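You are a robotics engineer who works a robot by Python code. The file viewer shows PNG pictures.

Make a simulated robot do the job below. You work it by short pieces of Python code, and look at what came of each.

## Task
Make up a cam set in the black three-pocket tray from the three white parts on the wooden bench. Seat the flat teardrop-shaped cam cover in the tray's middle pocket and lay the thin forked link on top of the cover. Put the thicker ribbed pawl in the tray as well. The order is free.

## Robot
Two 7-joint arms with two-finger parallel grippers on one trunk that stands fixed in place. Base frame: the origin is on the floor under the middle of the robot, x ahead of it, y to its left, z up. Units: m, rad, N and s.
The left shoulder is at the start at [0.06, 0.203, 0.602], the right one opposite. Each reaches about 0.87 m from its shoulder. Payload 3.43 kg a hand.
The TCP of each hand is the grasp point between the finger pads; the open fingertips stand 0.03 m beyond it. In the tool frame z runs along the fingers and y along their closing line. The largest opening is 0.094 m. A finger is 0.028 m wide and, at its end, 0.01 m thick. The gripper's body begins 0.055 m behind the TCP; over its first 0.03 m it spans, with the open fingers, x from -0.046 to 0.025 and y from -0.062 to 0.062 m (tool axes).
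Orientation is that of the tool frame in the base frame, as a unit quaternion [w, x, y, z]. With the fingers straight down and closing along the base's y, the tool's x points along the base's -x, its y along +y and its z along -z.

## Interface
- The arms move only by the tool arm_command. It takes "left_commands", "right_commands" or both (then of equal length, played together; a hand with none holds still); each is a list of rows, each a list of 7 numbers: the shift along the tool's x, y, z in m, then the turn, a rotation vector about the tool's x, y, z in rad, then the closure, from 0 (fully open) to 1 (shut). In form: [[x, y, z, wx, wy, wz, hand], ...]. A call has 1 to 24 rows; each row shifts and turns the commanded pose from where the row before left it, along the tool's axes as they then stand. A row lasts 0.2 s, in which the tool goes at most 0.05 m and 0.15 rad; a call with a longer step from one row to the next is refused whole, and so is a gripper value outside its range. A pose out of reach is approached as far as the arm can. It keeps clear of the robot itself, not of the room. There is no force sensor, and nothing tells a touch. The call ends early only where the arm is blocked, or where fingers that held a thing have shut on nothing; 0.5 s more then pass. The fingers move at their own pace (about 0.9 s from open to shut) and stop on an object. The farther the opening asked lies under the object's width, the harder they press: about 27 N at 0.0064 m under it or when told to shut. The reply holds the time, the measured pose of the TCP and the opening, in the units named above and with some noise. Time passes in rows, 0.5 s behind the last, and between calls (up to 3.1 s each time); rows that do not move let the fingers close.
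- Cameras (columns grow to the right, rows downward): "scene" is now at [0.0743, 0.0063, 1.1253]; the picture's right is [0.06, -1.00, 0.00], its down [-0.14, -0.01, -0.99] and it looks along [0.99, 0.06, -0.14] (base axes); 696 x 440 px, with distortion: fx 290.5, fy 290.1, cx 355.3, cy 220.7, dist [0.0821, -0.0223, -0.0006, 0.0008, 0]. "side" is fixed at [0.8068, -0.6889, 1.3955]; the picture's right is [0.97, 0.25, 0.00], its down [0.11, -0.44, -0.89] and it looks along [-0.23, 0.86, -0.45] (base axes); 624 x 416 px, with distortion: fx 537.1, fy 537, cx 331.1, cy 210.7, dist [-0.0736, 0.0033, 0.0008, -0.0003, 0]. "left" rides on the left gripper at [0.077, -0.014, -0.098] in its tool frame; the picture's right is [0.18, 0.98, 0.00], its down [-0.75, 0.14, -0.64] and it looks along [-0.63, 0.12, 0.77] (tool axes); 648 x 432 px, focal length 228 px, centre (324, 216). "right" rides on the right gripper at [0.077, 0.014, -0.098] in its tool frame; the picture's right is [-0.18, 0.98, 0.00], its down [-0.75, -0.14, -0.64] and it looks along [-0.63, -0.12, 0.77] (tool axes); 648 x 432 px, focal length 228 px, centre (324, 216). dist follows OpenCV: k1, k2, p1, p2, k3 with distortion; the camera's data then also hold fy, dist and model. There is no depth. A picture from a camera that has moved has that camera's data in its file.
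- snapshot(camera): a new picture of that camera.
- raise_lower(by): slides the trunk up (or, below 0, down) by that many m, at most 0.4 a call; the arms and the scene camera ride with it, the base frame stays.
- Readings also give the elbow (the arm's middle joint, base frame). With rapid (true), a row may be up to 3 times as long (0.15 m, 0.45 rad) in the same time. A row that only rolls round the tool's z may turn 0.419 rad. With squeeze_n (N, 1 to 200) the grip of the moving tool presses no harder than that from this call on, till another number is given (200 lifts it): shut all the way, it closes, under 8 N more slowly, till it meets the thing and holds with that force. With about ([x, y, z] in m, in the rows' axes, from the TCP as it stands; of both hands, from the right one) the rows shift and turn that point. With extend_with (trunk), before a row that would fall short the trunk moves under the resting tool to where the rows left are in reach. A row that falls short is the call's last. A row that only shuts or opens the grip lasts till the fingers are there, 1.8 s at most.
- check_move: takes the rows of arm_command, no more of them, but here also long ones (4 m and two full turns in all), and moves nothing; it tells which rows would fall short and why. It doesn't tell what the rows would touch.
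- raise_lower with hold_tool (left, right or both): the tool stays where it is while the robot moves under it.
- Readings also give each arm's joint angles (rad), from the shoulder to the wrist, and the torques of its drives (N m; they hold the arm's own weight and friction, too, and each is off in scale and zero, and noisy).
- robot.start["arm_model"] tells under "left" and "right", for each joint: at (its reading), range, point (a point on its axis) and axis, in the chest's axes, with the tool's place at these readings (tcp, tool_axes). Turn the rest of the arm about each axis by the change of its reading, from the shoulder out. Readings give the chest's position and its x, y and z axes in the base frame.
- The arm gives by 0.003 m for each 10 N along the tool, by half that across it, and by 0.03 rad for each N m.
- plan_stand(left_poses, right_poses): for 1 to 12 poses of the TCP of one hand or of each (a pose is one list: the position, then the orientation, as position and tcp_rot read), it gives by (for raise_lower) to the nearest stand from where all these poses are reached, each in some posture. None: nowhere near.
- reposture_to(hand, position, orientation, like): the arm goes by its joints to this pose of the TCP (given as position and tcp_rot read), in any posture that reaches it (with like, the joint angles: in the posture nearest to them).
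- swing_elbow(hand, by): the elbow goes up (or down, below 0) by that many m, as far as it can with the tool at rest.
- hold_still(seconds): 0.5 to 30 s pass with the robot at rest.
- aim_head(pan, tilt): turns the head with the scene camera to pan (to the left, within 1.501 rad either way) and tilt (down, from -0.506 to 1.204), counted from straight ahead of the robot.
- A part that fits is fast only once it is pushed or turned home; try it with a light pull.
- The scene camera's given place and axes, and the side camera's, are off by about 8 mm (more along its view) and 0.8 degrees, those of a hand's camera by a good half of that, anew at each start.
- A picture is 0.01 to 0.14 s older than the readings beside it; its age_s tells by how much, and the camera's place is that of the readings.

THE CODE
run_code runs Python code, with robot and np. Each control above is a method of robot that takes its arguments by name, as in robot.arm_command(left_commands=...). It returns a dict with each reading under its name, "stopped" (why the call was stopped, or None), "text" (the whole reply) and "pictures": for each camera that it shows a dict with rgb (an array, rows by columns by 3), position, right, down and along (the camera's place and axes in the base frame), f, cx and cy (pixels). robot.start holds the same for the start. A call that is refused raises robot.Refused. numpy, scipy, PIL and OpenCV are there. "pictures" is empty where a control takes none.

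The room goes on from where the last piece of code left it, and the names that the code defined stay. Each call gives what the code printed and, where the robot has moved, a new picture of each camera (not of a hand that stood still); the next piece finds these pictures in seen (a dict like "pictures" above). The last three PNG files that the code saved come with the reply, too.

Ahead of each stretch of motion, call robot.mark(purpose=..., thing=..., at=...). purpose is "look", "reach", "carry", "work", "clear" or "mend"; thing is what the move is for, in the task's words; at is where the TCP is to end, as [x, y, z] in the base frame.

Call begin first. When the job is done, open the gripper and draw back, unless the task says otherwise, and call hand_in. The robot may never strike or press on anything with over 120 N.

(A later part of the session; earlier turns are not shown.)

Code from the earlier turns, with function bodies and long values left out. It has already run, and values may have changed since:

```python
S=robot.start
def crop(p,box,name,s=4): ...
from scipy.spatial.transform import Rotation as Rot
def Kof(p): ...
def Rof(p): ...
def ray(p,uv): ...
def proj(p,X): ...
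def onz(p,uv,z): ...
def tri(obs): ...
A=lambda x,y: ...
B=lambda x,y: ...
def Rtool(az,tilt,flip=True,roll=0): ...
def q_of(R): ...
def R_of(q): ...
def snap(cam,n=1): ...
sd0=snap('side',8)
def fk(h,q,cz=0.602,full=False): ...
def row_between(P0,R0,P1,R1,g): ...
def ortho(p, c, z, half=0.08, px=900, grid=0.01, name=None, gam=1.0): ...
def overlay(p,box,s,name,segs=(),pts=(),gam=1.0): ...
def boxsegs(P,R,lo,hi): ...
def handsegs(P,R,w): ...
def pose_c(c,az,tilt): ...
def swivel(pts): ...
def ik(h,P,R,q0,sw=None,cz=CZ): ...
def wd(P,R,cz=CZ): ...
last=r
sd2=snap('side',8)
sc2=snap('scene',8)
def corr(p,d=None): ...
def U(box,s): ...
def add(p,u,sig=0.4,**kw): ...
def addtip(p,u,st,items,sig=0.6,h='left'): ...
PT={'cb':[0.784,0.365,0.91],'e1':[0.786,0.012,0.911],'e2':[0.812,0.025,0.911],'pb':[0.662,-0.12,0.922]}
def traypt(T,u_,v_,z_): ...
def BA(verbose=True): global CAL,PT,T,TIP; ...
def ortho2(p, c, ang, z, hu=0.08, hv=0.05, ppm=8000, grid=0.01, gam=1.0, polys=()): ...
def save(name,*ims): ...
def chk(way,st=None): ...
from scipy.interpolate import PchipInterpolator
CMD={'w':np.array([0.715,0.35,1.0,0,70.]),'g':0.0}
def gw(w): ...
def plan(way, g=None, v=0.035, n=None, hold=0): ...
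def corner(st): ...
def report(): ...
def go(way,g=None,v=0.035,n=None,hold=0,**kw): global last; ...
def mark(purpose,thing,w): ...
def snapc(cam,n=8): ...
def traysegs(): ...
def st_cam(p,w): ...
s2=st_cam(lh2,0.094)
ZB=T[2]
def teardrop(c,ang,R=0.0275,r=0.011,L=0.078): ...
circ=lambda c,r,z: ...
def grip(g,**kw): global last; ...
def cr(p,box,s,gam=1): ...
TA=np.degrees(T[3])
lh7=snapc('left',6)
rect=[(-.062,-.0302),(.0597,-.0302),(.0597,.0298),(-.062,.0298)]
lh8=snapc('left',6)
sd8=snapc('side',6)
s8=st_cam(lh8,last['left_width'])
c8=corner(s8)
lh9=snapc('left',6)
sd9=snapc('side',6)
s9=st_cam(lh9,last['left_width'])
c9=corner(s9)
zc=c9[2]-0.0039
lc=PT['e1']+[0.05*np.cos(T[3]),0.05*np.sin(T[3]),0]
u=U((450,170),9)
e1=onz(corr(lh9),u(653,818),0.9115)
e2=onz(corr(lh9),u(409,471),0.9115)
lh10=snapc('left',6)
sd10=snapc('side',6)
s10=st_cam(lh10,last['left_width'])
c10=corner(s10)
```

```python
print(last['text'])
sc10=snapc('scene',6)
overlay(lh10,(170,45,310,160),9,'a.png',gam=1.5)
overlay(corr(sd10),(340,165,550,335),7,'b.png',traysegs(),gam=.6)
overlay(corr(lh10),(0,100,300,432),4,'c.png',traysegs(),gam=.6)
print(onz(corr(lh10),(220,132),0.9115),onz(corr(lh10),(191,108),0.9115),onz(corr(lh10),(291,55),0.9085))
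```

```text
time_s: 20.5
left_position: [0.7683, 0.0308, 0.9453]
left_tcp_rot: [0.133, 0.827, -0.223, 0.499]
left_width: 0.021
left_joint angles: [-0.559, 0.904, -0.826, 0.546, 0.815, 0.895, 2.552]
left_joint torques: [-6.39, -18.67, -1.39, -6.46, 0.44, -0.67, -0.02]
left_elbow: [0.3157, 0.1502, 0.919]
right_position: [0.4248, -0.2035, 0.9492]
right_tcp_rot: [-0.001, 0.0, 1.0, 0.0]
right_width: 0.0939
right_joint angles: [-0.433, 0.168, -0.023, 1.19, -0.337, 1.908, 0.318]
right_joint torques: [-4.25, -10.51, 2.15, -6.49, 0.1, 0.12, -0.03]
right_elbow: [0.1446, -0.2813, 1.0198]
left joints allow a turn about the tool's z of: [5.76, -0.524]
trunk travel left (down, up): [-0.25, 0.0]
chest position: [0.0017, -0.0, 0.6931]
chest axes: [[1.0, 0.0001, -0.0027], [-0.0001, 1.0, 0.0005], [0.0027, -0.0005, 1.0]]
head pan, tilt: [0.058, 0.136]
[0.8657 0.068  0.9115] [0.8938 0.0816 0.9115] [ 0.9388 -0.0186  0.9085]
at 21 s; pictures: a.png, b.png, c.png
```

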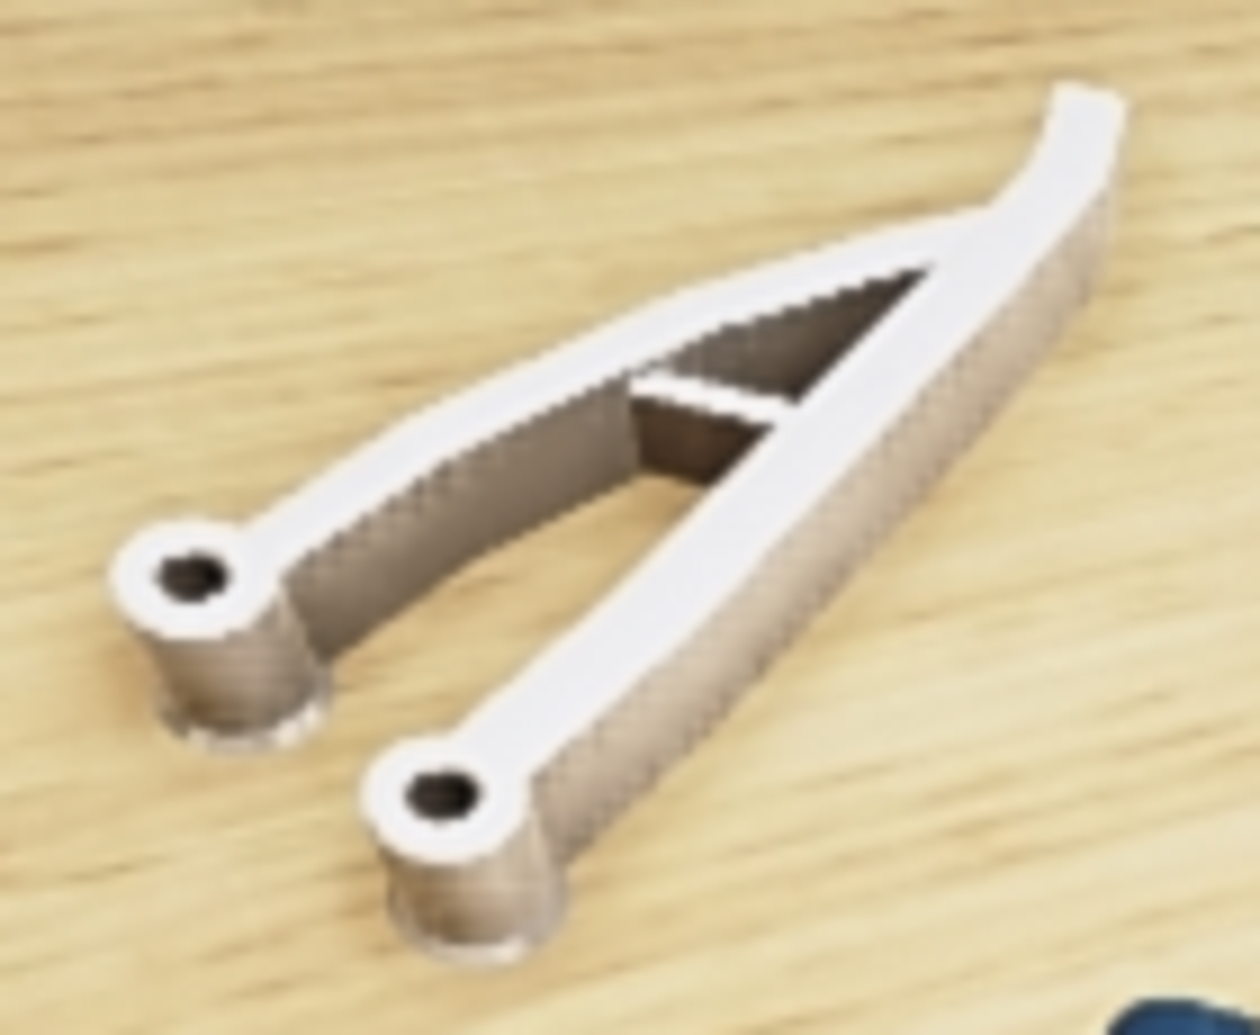

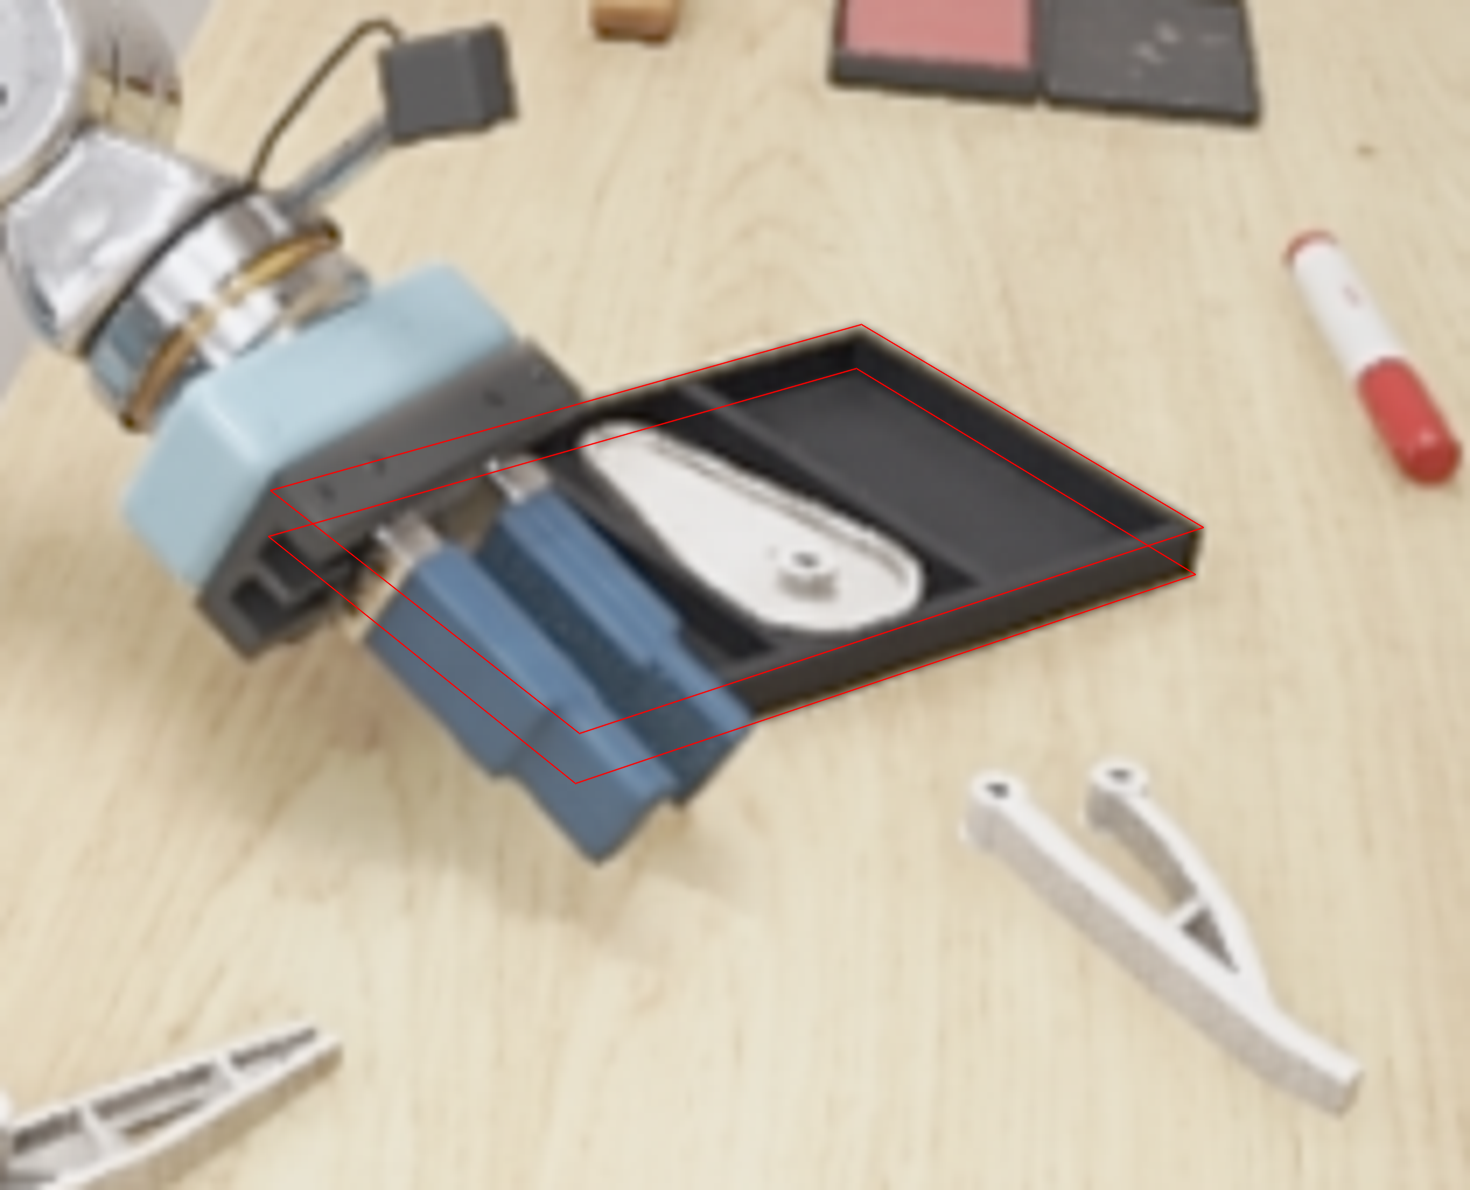

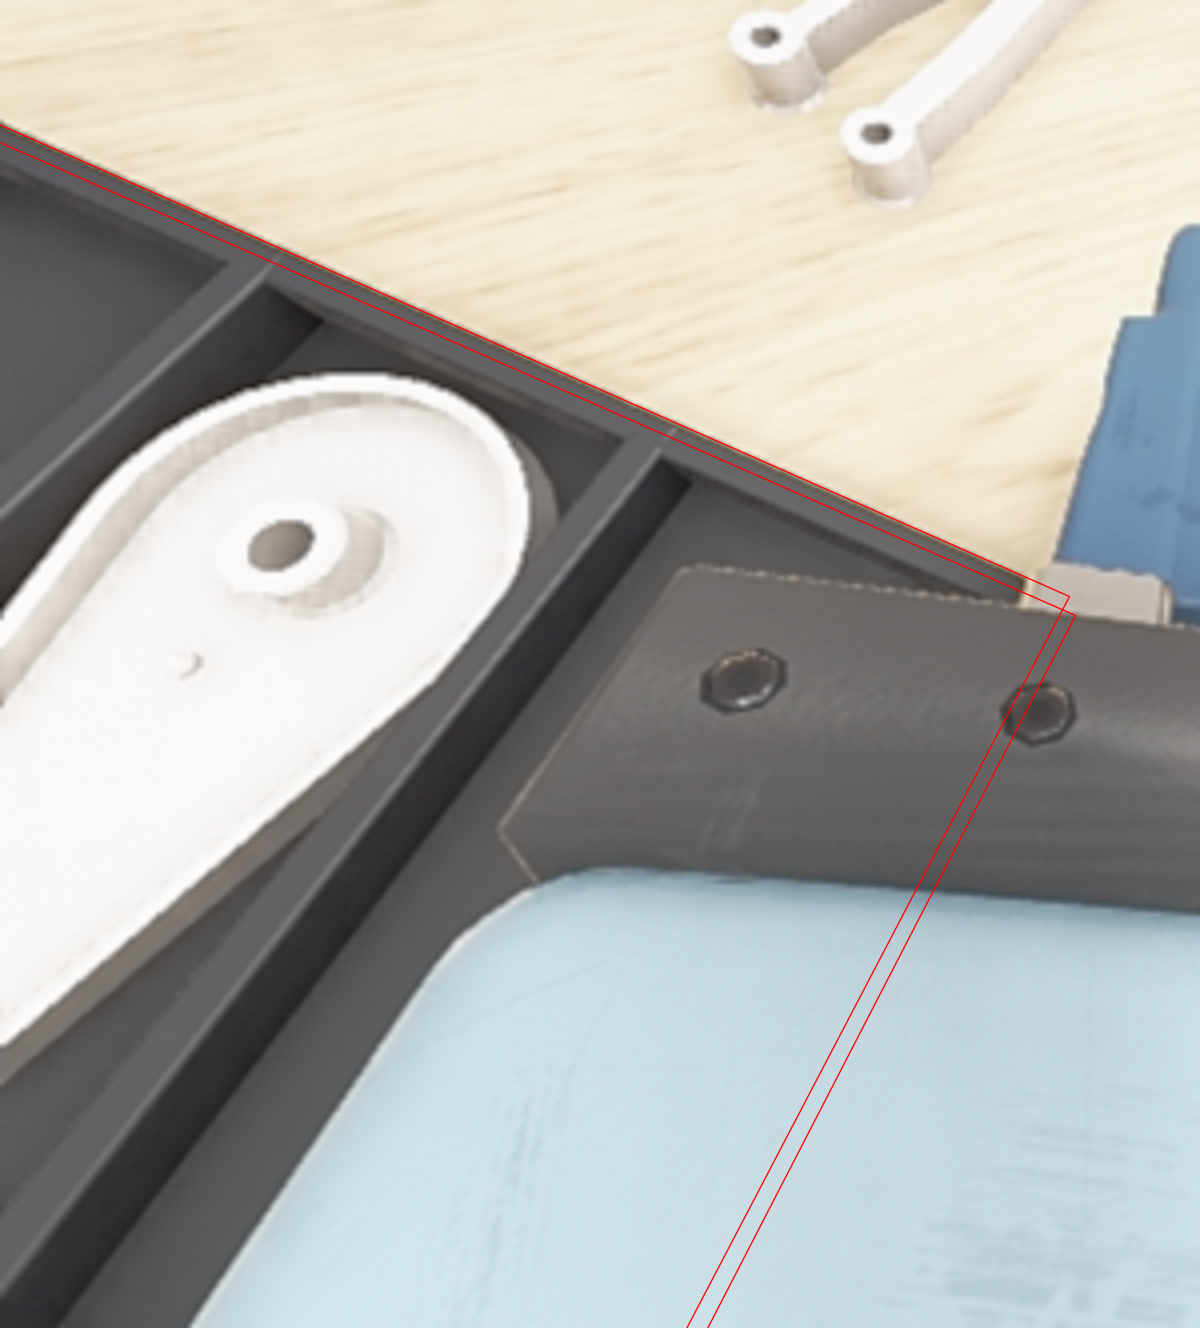

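```python
u=U((170,45),9);us=U((340,165),7)
E1,r1=tri([(corr(lh10),u(443,795)),(corr(sd10),us(997,790))]);E2,r2=tri([(corr(lh10),u(193,577)),(corr(sd10),us(1119,775))]);print(E1,r1,E2,r2)
print(onz(corr(lh10),u(443,795),0.9115),onz(corr(lh10),u(193,577),0.9115))
def handboxes(w):
    B=[((-.046,-.014,-.094),(-.02,.014,-.059)),((-.023,-.048,-.076),(.025,.048,-.055)),((-.023,-.048,-.102),(.025,.048,-.076))]
    for s in (1,-1):
        for lo,hi in (((-.014,0,.005),(.014,.010,.03)),((-.016,0,-.046),(.016,.015,.005)),((-.016,0,-.07),(.016,.015,-.046))):
            y=sorted([s*(w/2+lo[1]),s*(w/2+hi[1])]);B.append(((lo[0],y[0],lo[2]),(hi[0],y[1],hi[2])))
    return B
def hs(st,h='left'):
    P=np.array(st[h+'_position']);R=R_of(st[h+'_tcp_rot'])
    return sum([boxsegs(P,R,*b) for b in handboxes(st[h+'_width'])],[])
overlay(corr(sd0),(100,280,200,416),9,'a.png',hs(S,'right'),gam=.6)
overlay(corr(sd2),(340,100,430,175),14,'b.png',hs(s2),gam=.6)
overlay(corr(sc2),(160,235,265,305),13,'c.png',hs(s2),gam=.6)
```

```text
[0.8649 0.0691 0.912 ] [array([-0.1, -0.1]), array([-0.,  0.])] [0.8927 0.0818 0.9123] [array([-0.2, -0.3]), array([-0.1,  0.1])]
[0.8652 0.069  0.9115] [0.8933 0.0818 0.9115]
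at 21 s; pictures: a.png, b.png, c.png
```

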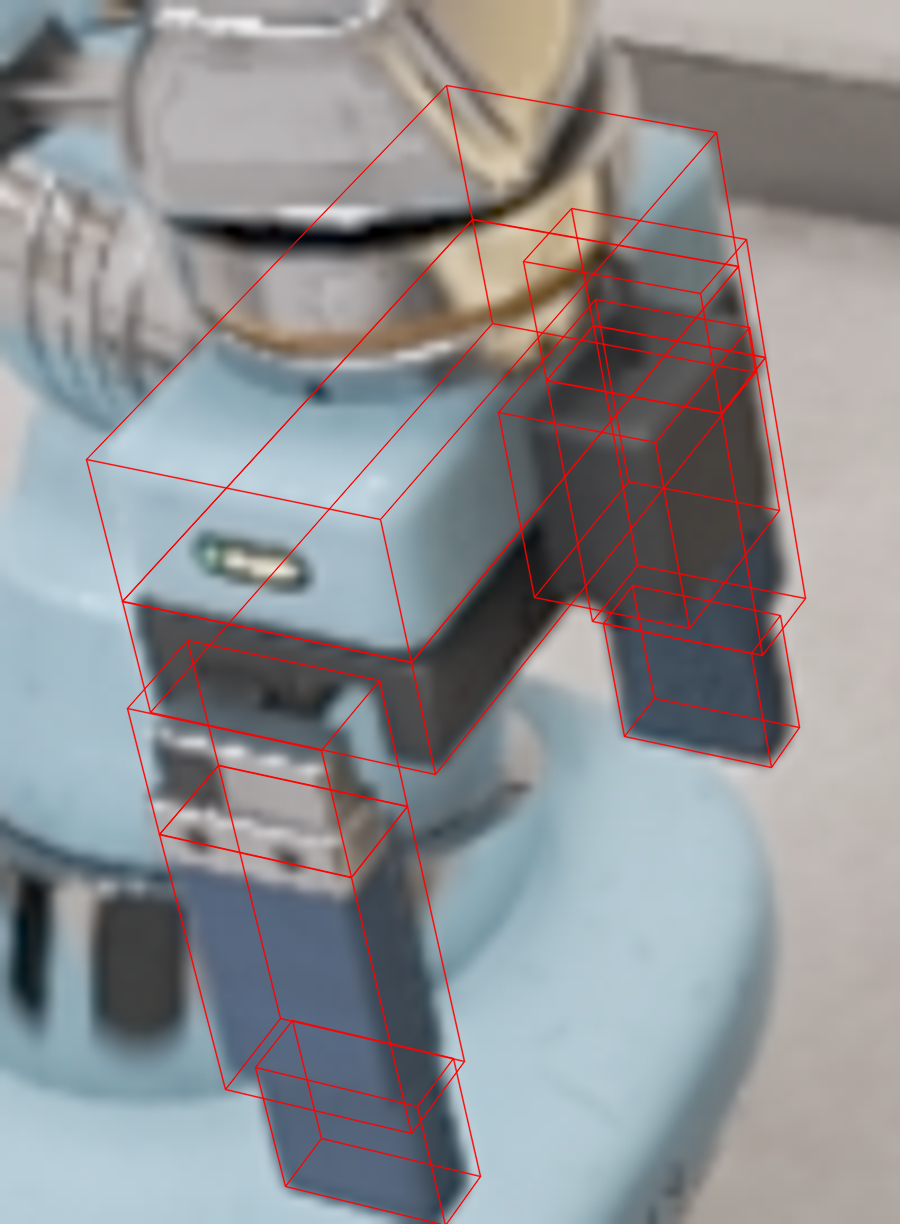

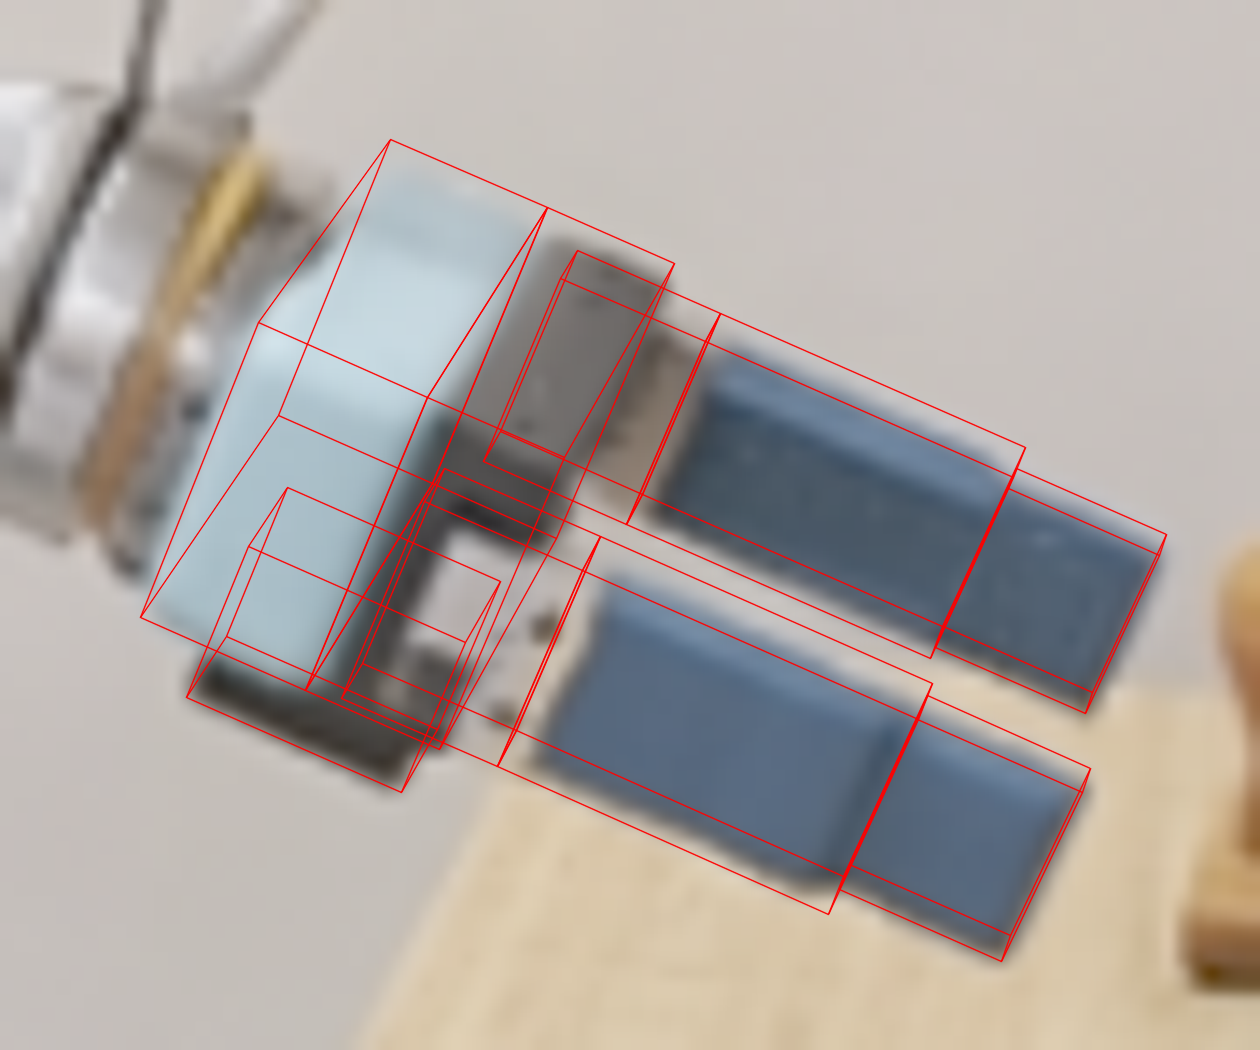

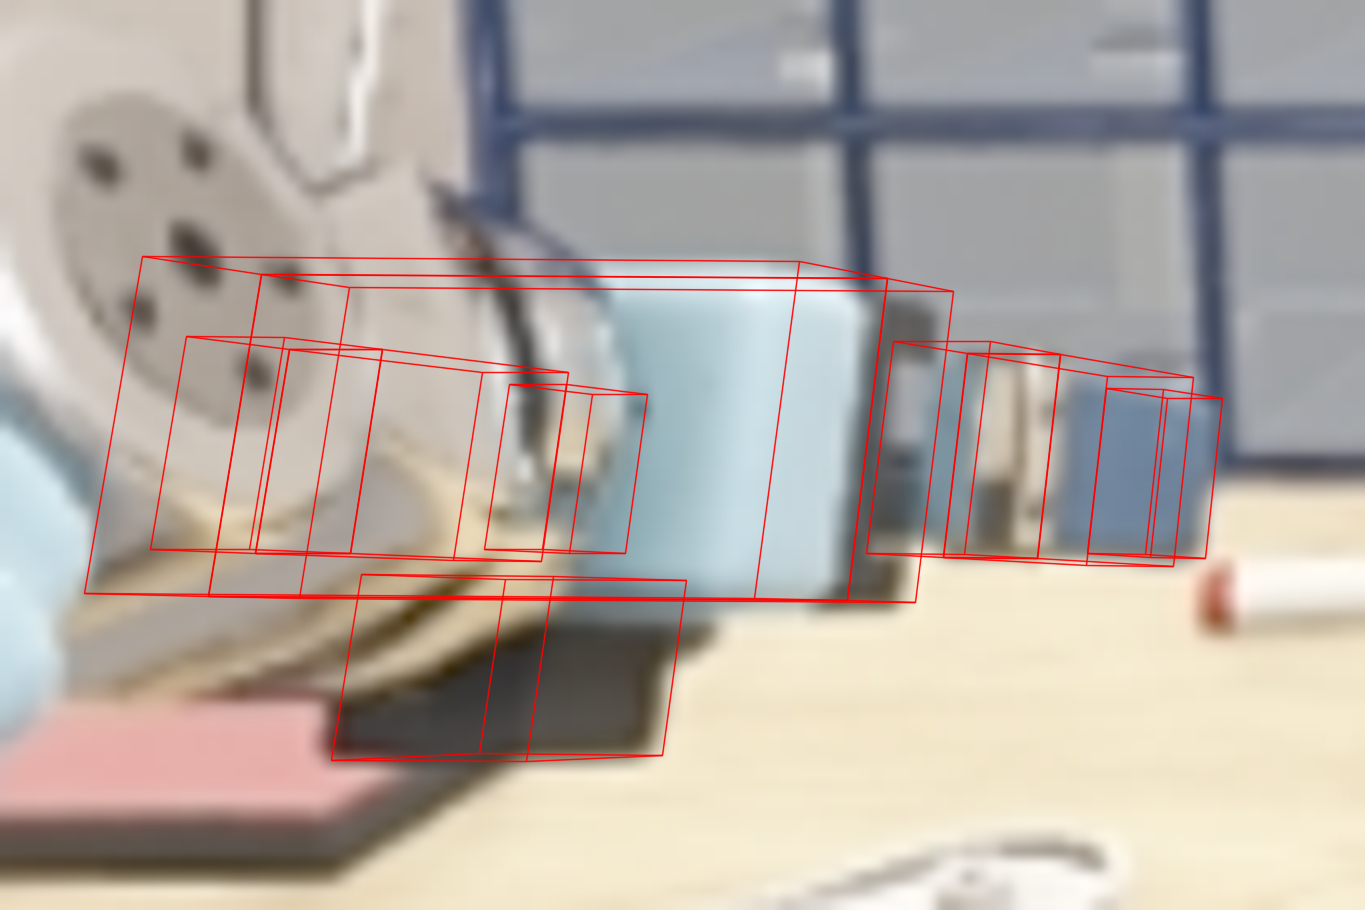

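```python
E1=np.array([0.8652,0.069,0.9117]);E2=np.array([0.8932,0.0818,0.9117]);CZ=0.6931
def handboxes(w):
    B=[((-.046,-.0135,-.094),(-.02,.0135,-.059)),((-.023,-.047,-.102),(.025,.047,-.055))]
    for s in (1,-1):
        for lo,hi in (((-.014,0,.004),(.014,.010,.03)),((-.0148,0,-.07),(.0148,.015,.004))):
            y=sorted([s*(w/2+lo[1]),s*(w/2+hi[1])]);B.append(((lo[0],y[0],lo[2]),(hi[0],y[1],hi[2])))
    return B
import functools
@functools.lru_cache(None)
def handpts(w):
    o=[];lab=[]
    for k,b in enumerate(handboxes(w)):
        for a,c in boxsegs(np.zeros(3),np.eye(3),*b):
            n=max(2,int(np.linalg.norm(a-c)/0.002));o.append(np.linspace(a,c,n));lab+=[k]*n
    return np.vstack(o),np.array(lab)
def uv_of(X):
    d=np.array(X)[...,:2]-T[:2];c,s=np.cos(T[3]),np.sin(T[3]);return np.stack([d[...,0]*c+d[...,1]*s,-d[...,0]*s+d[...,1]*c],-1)
def clear(P,R,w):
    H,lab=handpts(round(w,3));X=P+H@R.T;q=np.c_[np.abs(uv_of(X))-[T[4]/2,T[5]/2],X[:,2]-0.9142]
    d=np.linalg.norm(np.maximum(q,0),axis=1)+np.minimum(q.max(1),0)
    return round(float(d.min())*1e3,1),int(lab[d.argmin()]),round(float(X[:,2].min()-0.9)*1e3,1),int(lab[X[:,2].argmin()])
def pose_p(c,az,t,roll,w):   # lower front corner of the left pad at c
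    R=Rtool(az,t,True,roll);return np.array(c)-R@np.array([-.014,-w/2,.03]),R
def fl(az): a=np.radians(az);return np.array([np.cos(a),np.sin(a),0]),np.array([-np.sin(a),np.cos(a),0])
q10=np.array(last['left_joint angles']);print('swivel now',np.degrees(swivel(fk('left',q10,CZ,True)[2])),wd(s10['left_position'],R_of(s10['left_tcp_rot']),CZ),np.linalg.norm(np.subtract(*fk('left',q10,CZ,True)[2][[1,5]])))
for az in (-8,-11,-14):
  for roll,t in ((3,72),(0,73.5),(-4,75.5),(-8,77),(-12,78.5)):
    f,l=fl(az);c=E1+0.008*l;c[2]=0.9078
    P,R=pose_p(c,az,t,roll,.094)
    print(az,roll,t,round(wd(P,R,CZ),4),clear(P,R,.094),[round(float(ik('left',P,R,q10,sw,CZ)[0][6]),2) for sw in (-30,-60,-90)],chk([(P,R)])[:90])
```

```text
swivel now -18.183876483051897 0.6549115313221243 0.6552697257149499
-8 3 72 0.6665 (8.0, 0, 1.9, 0) [3.36, 3.36, 3.36] left hand would fall short: row 1 (row 1: joint 7 at its end (1 is at the shoulder); short
-8 0 73.5 0.6636 (9.1, 1, 2.4, 0) [3.42, 3.42, 3.42] every row is in reach
-8 -4 75.5 0.6598 (6.2, 1, 1.4, 0) [3.19, 3.05, 3.02] every row is in reach
-8 -8 77 0.6573 (4.0, 1, 1.5, 0) [3.22, 3.05, 3.03] every row is in reach
-8 -12 78.5 0.6548 (1.9, 1, 1.7, 0) [3.24, 3.05, 3.04] every row is in reach
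-11 3 72 0.664 (2.9, 0, 1.9, 0) [3.26, 3.26, 3.26] every row is in reach
-11 0 73.5 0.6611 (4.7, 0, 2.4, 0) [3.02, 2.92, 2.91] every row is in reach
-11 -4 75.5 0.6574 (6.2, 1, 1.4, 0) [3.01, 2.88, 2.88] every row is in reach
-11 -8 77 0.655 (4.0, 1, 1.5, 0) [3.02, 2.88, 2.89] every row is in reach
-11 -12 78.5 0.6526 (1.9, 1, 1.7, 0) [3.03, 2.89, 2.91] every row is in reach
-14 3 72 0.6622 (-1.4, 0, 1.9, 0) [2.9, 2.83, 2.82] every row is in reach
-14 0 73.5 0.6594 (-0.1, 0, 2.4, 0) [2.86, 2.77, 2.77] every row is in reach
-14 -4 75.5 0.6557 (1.9, 0, 1.4, 0) [2.84, 2.74, 2.76] every row is in reach
-14 -8 77 0.6534 (3.9, 0, 1.5, 0) [2.85, 2.75, 2.78] every row is in reach
-14 -12 78.5 0.6511 (1.9, 1, 1.7, 0) [2.85, 2.75, 2.81] every row is in reach
at 21 s; pictures: scene, side
```

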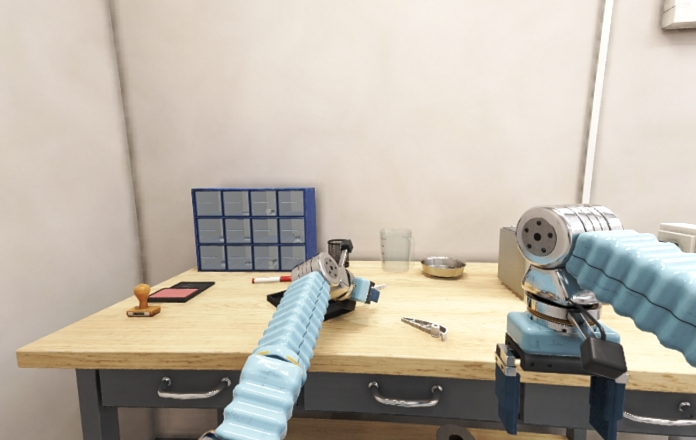

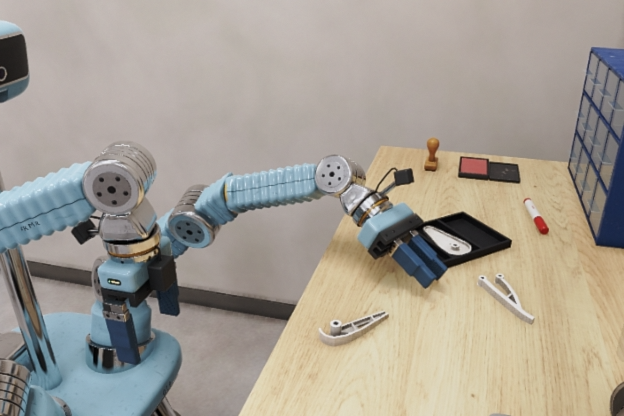

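```python
PAD=np.array([-.014,-.047,.03])
cur={'P':pose_c(CMD['w'][:3],*CMD['w'][3:])[0],'a':np.r_[CMD['w'][3:],0.],'g':CMD['g']}
def pose6(w,ref): R=Rtool(w[3],w[4],True,w[5]);return np.array(w[:3])-R@ref,R
def now(ref): return np.r_[cur['P']+Rtool(cur['a'][0],cur['a'][1],True,cur['a'][2])@ref,cur['a']]
def meas(st,ref):
    R=R_of(st['left_tcp_rot']);z=R[:,2];az=np.degrees(np.arctan2(z[1],z[0]));t=np.degrees(np.arccos(-z[2]))
    return np.r_[np.array(st['left_position'])+R@ref,az,t,np.degrees(Rot.from_matrix(Rtool(az,t).T@R).as_rotvec()[2])]
def plan6(way,ref,g=None,v=0.02,n=None):
    W=np.vstack([now(ref)]+[np.array(w,float) for w in way]);seg=[]
    for a,b in zip(W[:-1],W[1:]):
        (Pa,Ra),(Pb,Rb)=pose6(a,ref),pose6(b,ref);seg.append(max(np.linalg.norm(Pb-Pa),Rot.from_matrix(Ra.T@Rb).magnitude()/4,1e-5))
    s=np.r_[0,np.cumsum(seg)];f=PchipInterpolator(s,W);n=n or min(24,max(2,int(np.ceil(s[-1]/v*np.pi/2))))
    pts=f(s[-1]*(1-np.cos(np.linspace(0,np.pi,n+1)))/2);g=cur['g'] if g is None else g
    gs=[g]*n if np.isscalar(g) else list(g)
    Q=[pose6(p,ref) for p in pts]
    return [row_between(*a,*b,gg) for a,b,gg in zip(Q[:-1],Q[1:],gs)],pts,Q
def show6(way,ref,g=None,v=0.02,n=None,w=None):
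    rows,pts,Q=plan6(way,ref,g,v,n)
    for p,q,r in zip(pts[1:],Q[1:],rows): print(p.round(4),round(wd(*q,CZ),4),clear(*q,w or 0.094*(1-r[6])))
    print(robot.check_move(left_commands=rows)['text'])
def go6(way,ref,g=None,v=0.02,n=None,**kw):
    global last
    rows,pts,Q=plan6(way,ref,g,v,n)
    t=robot.check_move(left_commands=rows)['text'];assert t.startswith('every row'),t
    last=robot.arm_command(left_commands=rows,**kw);cur.update(P=Q[-1][0],a=pts[-1][3:].copy(),g=rows[-1][6])
    print(len(rows),'rows; stopped',last['stopped'],'| cmd',pts[-1],'| meas',meas(last,ref),'| width',last['left_width'],'| q',last['left_joint angles'],'| tau',last['left_joint torques'],'| chest',last['chest position'])
    print([l for l in last['text'].split('\n') if not l.startswith(('time_s','left_','right_','trunk','chest','head','left joints'))])
def grip6(g,**kw):
    global last
    last=robot.arm_command(left_commands=[[0,0,0,0,0,0,g]],**kw);cur['g']=g;print('width',last['left_width'],last['stopped'])
def mark6(purpose,thing,w,ref): robot.mark(purpose=purpose,thing=thing,at=[float(x) for x in pose6(w,ref)[0]])
def look(n=6):
    a=snapc('left',n);b=snapc('side',n);return a,b,st_cam(a,last['left_width'])
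print(now(PAD))
f,l=fl(-13)
def W(fw,lat,z,az,t,ro,base=None):
    c=(E1 if base is None else base)+fw*f+lat*l;return [c[0],c[1],z,az,t,ro]
way1=[W(-0.045,0.004,0.9245,-19,70,-4),W(-0.016,0.0105,0.9145,-13,76.7,-9)]
show6(way1,PAD,g=0,v=0.012)
show6(way1+[W(-0.006,0.0105,0.9085,-13,76.7,-9),W(0.003,0.0105,0.9075,-13,76.7,-9)],PAD,g=0,n=20)
```

```text
[  0.8099   0.0609   0.919  -30.      62.5      0.    ]
[  0.8099   0.0615   0.9193 -29.7614  62.6246  -0.0458] 0.6539 (17.3, 5, 19.3, 4)
[  0.81     0.0635   0.9201 -29.0624  62.9977  -0.1899] 0.6527 (17.5, 5, 20.1, 4)
[  0.8104   0.0665   0.9213 -27.9526  63.6154  -0.4497] 0.6508 (17.9, 5, 21.2, 4)
[  0.8112   0.0704   0.9225 -26.5084  64.4682  -0.8454] 0.6485 (17.9, 4, 22.4, 4)
[  0.8128   0.0746   0.9235 -24.826   65.5371  -1.3898] 0.646 (17.5, 4, 23.3, 4)
[  0.8151   0.0786   0.9241 -23.0113  66.7899  -2.08  ] 0.6436 (17.0, 4, 23.8, 4)
[  0.818    0.0816   0.9244 -21.1703  68.1805  -2.8924] 0.6415 (16.6, 4, 24.0, 4)
[  0.8214   0.083    0.9245 -19.3991  69.6491  -3.7838] 0.6398 (16.7, 4, 23.9, 4)
[  0.8256   0.083    0.9241 -17.7723  71.1397  -4.741 ] 0.639 (16.3, 5, 23.3, 4)
[  0.8313   0.083    0.9224 -16.3389  72.6025  -5.7812] 0.6394 (13.9, 5, 21.5, 4)
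[  0.8377   0.083    0.9202 -15.141   73.9491  -6.8022] 0.6405 (12.1, 5, 18.1, 0)
[  0.8435   0.0829   0.918  -14.2025  75.095   -7.7042] 0.6418 (10.4, 5, 14.5, 0)
[  0.8481   0.0829   0.9161 -13.5329  75.9681  -8.4056] 0.6429 (8.9, 5, 11.7, 0)
[  0.851    0.0828   0.9149 -13.1329  76.5142  -8.8487] 0.6437 (7.8, 5, 9.9, 0)
[  0.852    0.0828   0.9145 -13.      76.7     -9.    ] 0.644 (7.5, 5, 9.3, 0)
every row is in reach
[  0.8099   0.0613   0.9192 -29.8411  62.5829  -0.0303] 0.6541 (17.3, 5, 19.2, 4)
[  0.8099   0.0626   0.9198 -29.3711  62.8314  -0.1244] 0.6532 (17.4, 5, 19.8, 4)
[  0.8101   0.0647   0.9206 -28.6103  63.2455  -0.2911] 0.6519 (17.7, 5, 20.6, 4)
[  0.8105   0.0675   0.9216 -27.591   63.8236  -0.5426] 0.6502 (18.1, 5, 21.6, 4)
[  0.8113   0.0708   0.9226 -26.3555  64.562   -0.8911] 0.6482 (17.9, 4, 22.5, 4)
[  0.8126   0.0743   0.9234 -24.9538  65.4529  -1.3452] 0.6461 (17.5, 4, 23.2, 4)
[  0.8145   0.0777   0.924  -23.4405  66.4836  -1.907 ] 0.6441 (17.1, 4, 23.7, 4)
[  0.8169   0.0806   0.9244 -21.8715  67.6356  -2.5694] 0.6422 (16.7, 4, 23.9, 4)
[  0.8196   0.0825   0.9245 -20.301   68.884   -3.3162] 0.6406 (16.6, 4, 23.9, 4)
[  0.8227   0.083    0.9245 -18.7729  70.2062  -4.13  ] 0.6394 (16.7, 4, 23.8, 4)
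[  0.8273   0.083    0.9237 -17.0945  71.9088  -5.3141] 0.6383 (15.5, 5, 22.8, 4)
[  0.8333   0.083    0.9218 -15.414   73.797   -6.7291] 0.6379 (12.9, 5, 19.9, 0)
[  0.8401   0.0829   0.9194 -14.0525  75.4093  -7.9786] 0.6388 (10.9, 5, 15.7, 0)
[  0.8467   0.0829   0.9168 -13.2253  76.4197  -8.7763] 0.6411 (8.9, 5, 11.9, 0)
[  0.8527   0.0828   0.9141 -13.      76.7     -9.    ] 0.6445 (7.3, 5, 9.0, 0)
[  0.8583   0.0815   0.9101 -13.      76.7     -9.    ] 0.6478 (4.4, 0, 4.9, 0)
[  0.8633   0.0802   0.9082 -13.      76.7     -9.    ] 0.6515 (1.7, 0, 3.0, 0)
[  0.8672   0.0793   0.9077 -13.      76.7     -9.    ] 0.6549 (3.5, 0, 2.5, 0)
[  0.8696   0.0788   0.9075 -13.      76.7     -9.    ] 0.6571 (3.4, 0, 2.3, 0)
[  0.8705   0.0786   0.9075 -13.      76.7     -9.    ] 0.6578 (3.4, 0, 2.3, 0)
every row is in reach
at 21 s; pictures: scene, side
```

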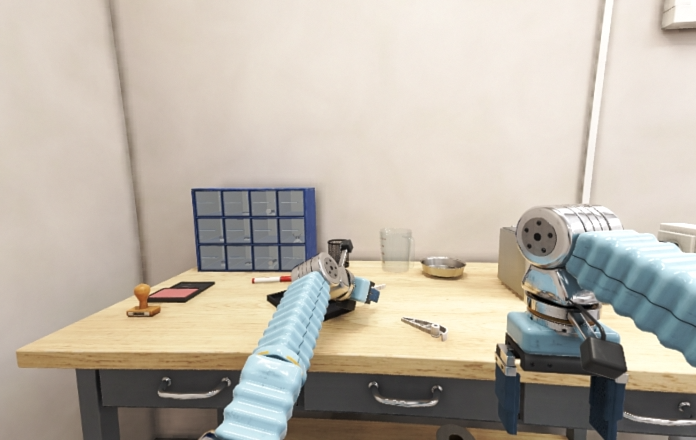

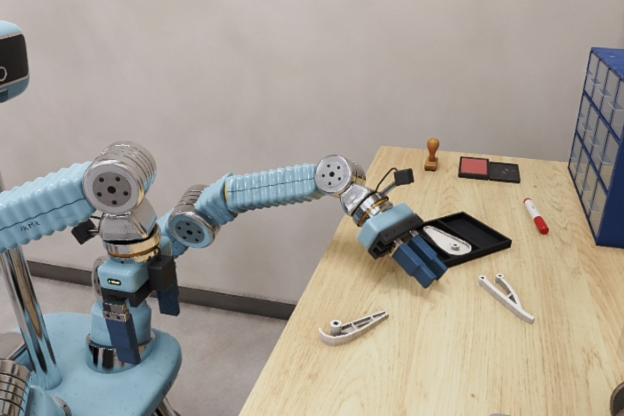

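```python
mark6('mend','forked link',W(0.002,0.0085,0.9078,-12.5,76.8,-9),PAD)
go6([W(-0.045,0.003,0.9245,-19,70,-4),W(-0.012,0.0085,0.9135,-12.5,76.8,-9)],PAD,g=0,n=10)
lh11,sd11,s11=look();m=meas(s11,PAD);print(m,(m[:3]-E1)@f,(m[:3]-E1)@l,clear(s11['left_position'],R_of(s11['left_tcp_rot']),.094))
overlay(corr(lh11),(170,80,390,260),6,'a.png',pts=[E1,E2,m[:3]],gam=1)
overlay(corr(sd11),(360,200,550,335),7,'b.png',pts=[E1,m[:3]],gam=.6)
```

```text
10 rows; stopped None | cmd [  0.8554   0.08     0.9135 -12.5     76.8     -9.    ] | meas [  0.8545   0.0797   0.9135 -12.659   76.3427  -9.1611] | width 0.0941 | q [-0.639, 0.998, -0.977, 0.656, 0.836, 0.438, 2.885] | tau [-6.54, -19.7, -3.34, -6.43, 0.15, -0.85, -0.06] | chest [0.0017, -0.0001, 0.6931]
[]
[  0.8551   0.081    0.9126 -12.5419  76.5129  -8.9786] -0.012529612314394688 0.009454057423981446 (6.8, 5, 7.7, 0)
at 23 s; pictures: scene, left, side, a.png, b.png
```

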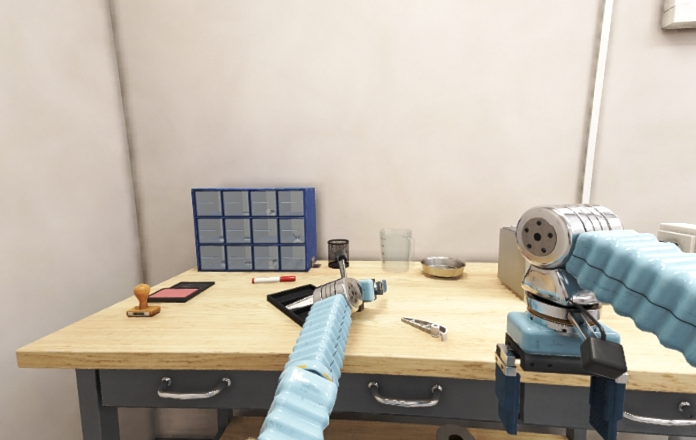

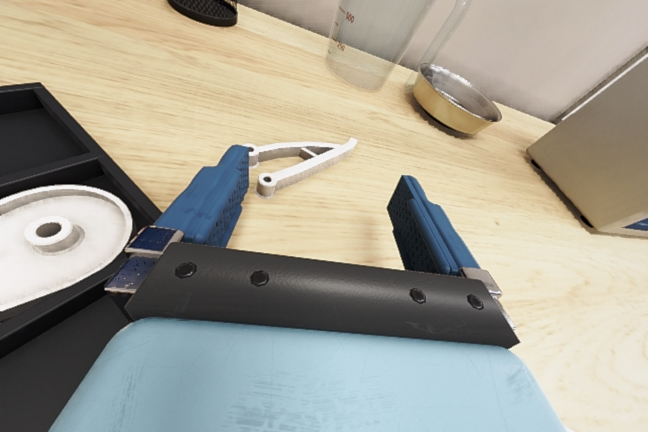

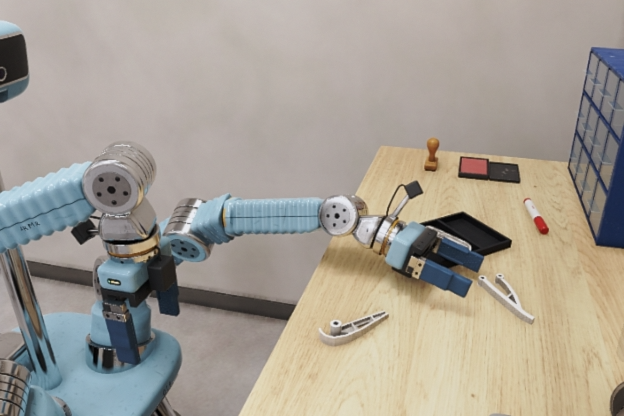

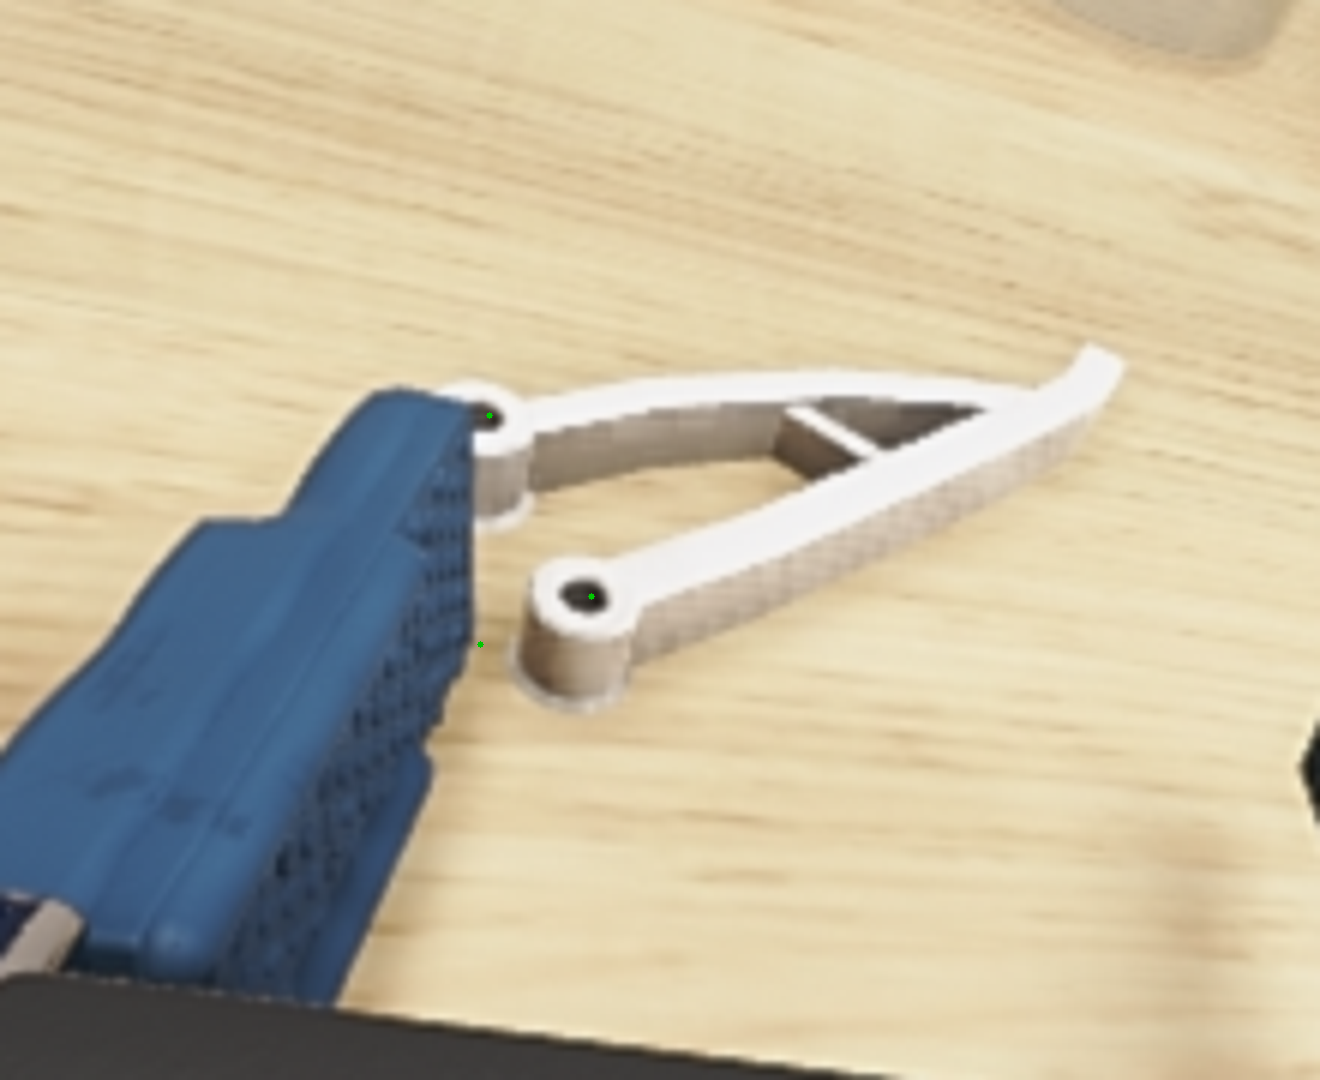

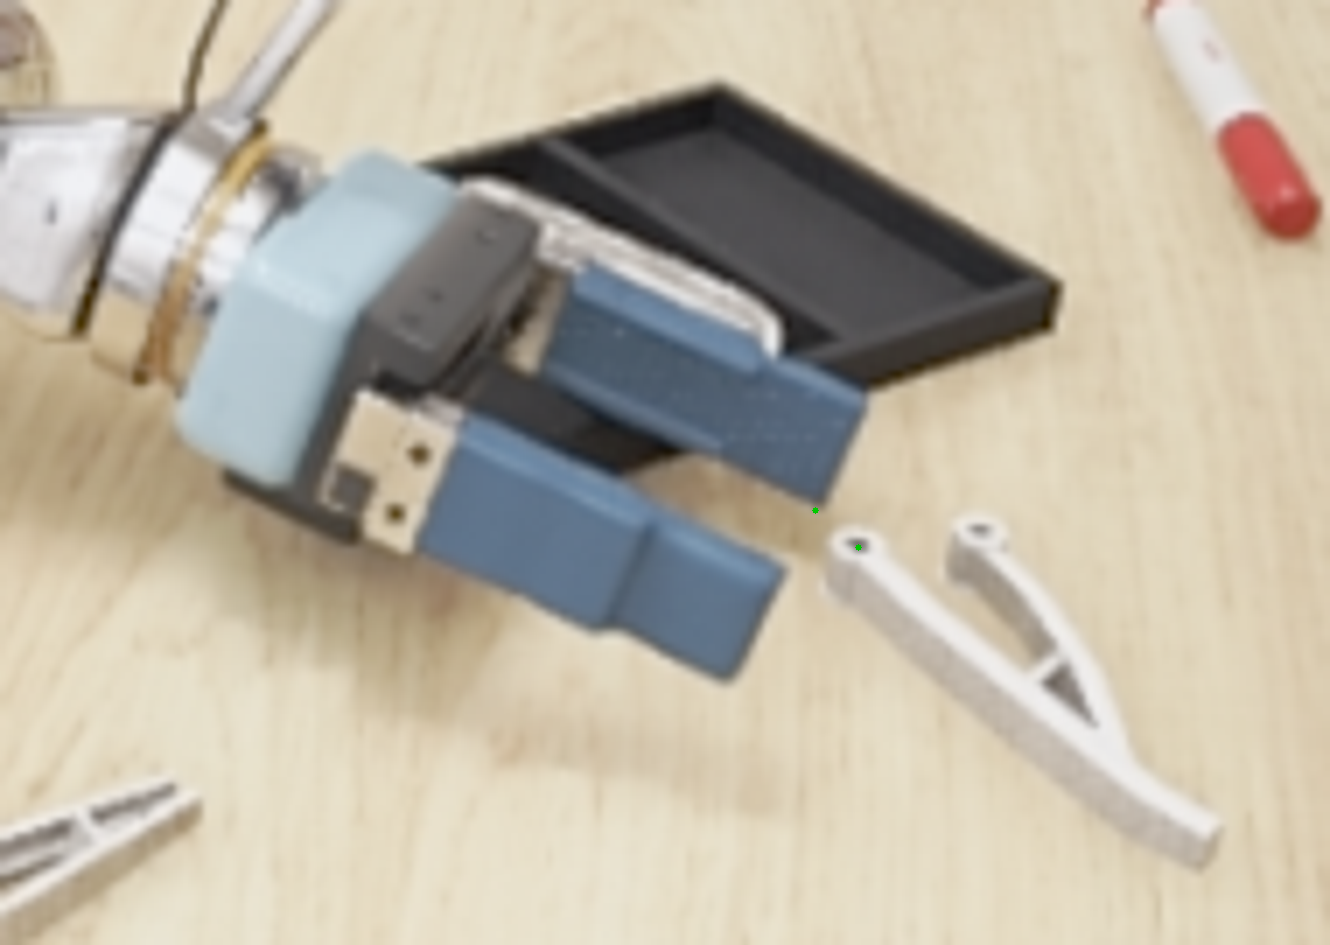

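```python
def SW(d,ang=-135): a=np.radians(ang);return E1+d*np.array([np.cos(a),np.sin(a),0])
mark6('mend','forked link',W(0.004,0.006,0.907,-20,75,-8,SW(0.028)),PAD)
go6([W(0.003,0.0078,0.9083,-12.5,76.8,-9)],PAD,n=4)
lh12,sd12,s12=look(3);m=meas(s12,PAD);print(m,(m[:3]-E1)@f,(m[:3]-E1)@l,clear(s12['left_position'],R_of(s12['left_tcp_rot']),.094))
assert m[2]<0.9092 and (m[:3]-E1)@f>0.0005
way=[W(0.0035,0.006,0.908,-14,76.4,-9,SW(0.006,-125)),W(0.004,0.006,0.907,-20,75,-8,SW(0.028))]
show6(way,PAD,n=7)
go6(way,PAD,n=7)
lh13,sd13,s13=look();m=meas(s13,PAD);print(m)
save('a.png',cr(lh12,(170,110,390,230),6),cr(lh13,(170,110,390,230),6))
overlay(corr(sd13),(360,200,550,335),7,'b.png',traysegs(),pts=[E1,m[:3]],gam=.6)
```

```text
4 rows; stopped None | cmd [  0.8699   0.0759   0.9083 -12.5     76.8     -9.    ] | meas [  0.8699   0.0763   0.9084 -12.5611  76.8708  -8.7574] | width 0.0941 | q [-0.553, 1.087, -1.019, 0.459, 0.82, 0.503, 3.002] | tau [-7.04, -20.77, -2.82, -6.19, 0.19, -0.83, -0.04] | chest [0.0019, -0.0, 0.6931]
[]
[  0.8706   0.0777   0.9073 -12.553   76.8688  -8.7726] 0.0033515248408463694 0.009676785480249582 (3.8, 1, 1.7, 0)
[  0.8691   0.0741   0.9082 -12.8618  76.7011  -9.    ] 0.6578 (4.9, 1, 3.0, 0)
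[  0.8668   0.0696   0.908  -13.8816  76.4301  -9.    ] 0.6567 (5.1, 1, 3.3, 0)
[  0.8632   0.0646   0.9077 -15.3732  76.0578  -8.9378] 0.6546 (5.4, 1, 3.6, 0)
[  0.8589   0.0597   0.9075 -17.0417  75.6567  -8.7123] 0.652 (5.7, 1, 3.8, 0)
[  0.8548   0.0562   0.9072 -18.5595  75.3099  -8.389 ] 0.6493 (6.0, 1, 3.9, 0)
[  0.8518   0.0546   0.9071 -19.6196  75.0799  -8.1094] 0.6472 (6.1, 1, 3.9, 0)
[  0.8506   0.0541   0.907  -20.      75.      -8.    ] 0.6464 (6.2, 1, 3.9, 0)
every row is in reach
7 rows; stopped None | cmd [  0.8506   0.0541   0.907  -20.      75.      -8.    ] | meas [  0.8508   0.055    0.9084 -19.8621  74.9714  -7.708 ] | width 0.0941 | q [-0.611, 0.963, -0.84, 0.667, 0.883, 0.483, 2.69] | tau [-7.27, -19.07, -2.66, -6.57, 0.2, -0.75, 0.02] | chest [0.0017, -0.0001, 0.6931]
[]
[  0.8505   0.0553   0.9083 -19.8455  75.017   -7.7552]
at 26 s; pictures: scene, left, side, a.png, b.png
```

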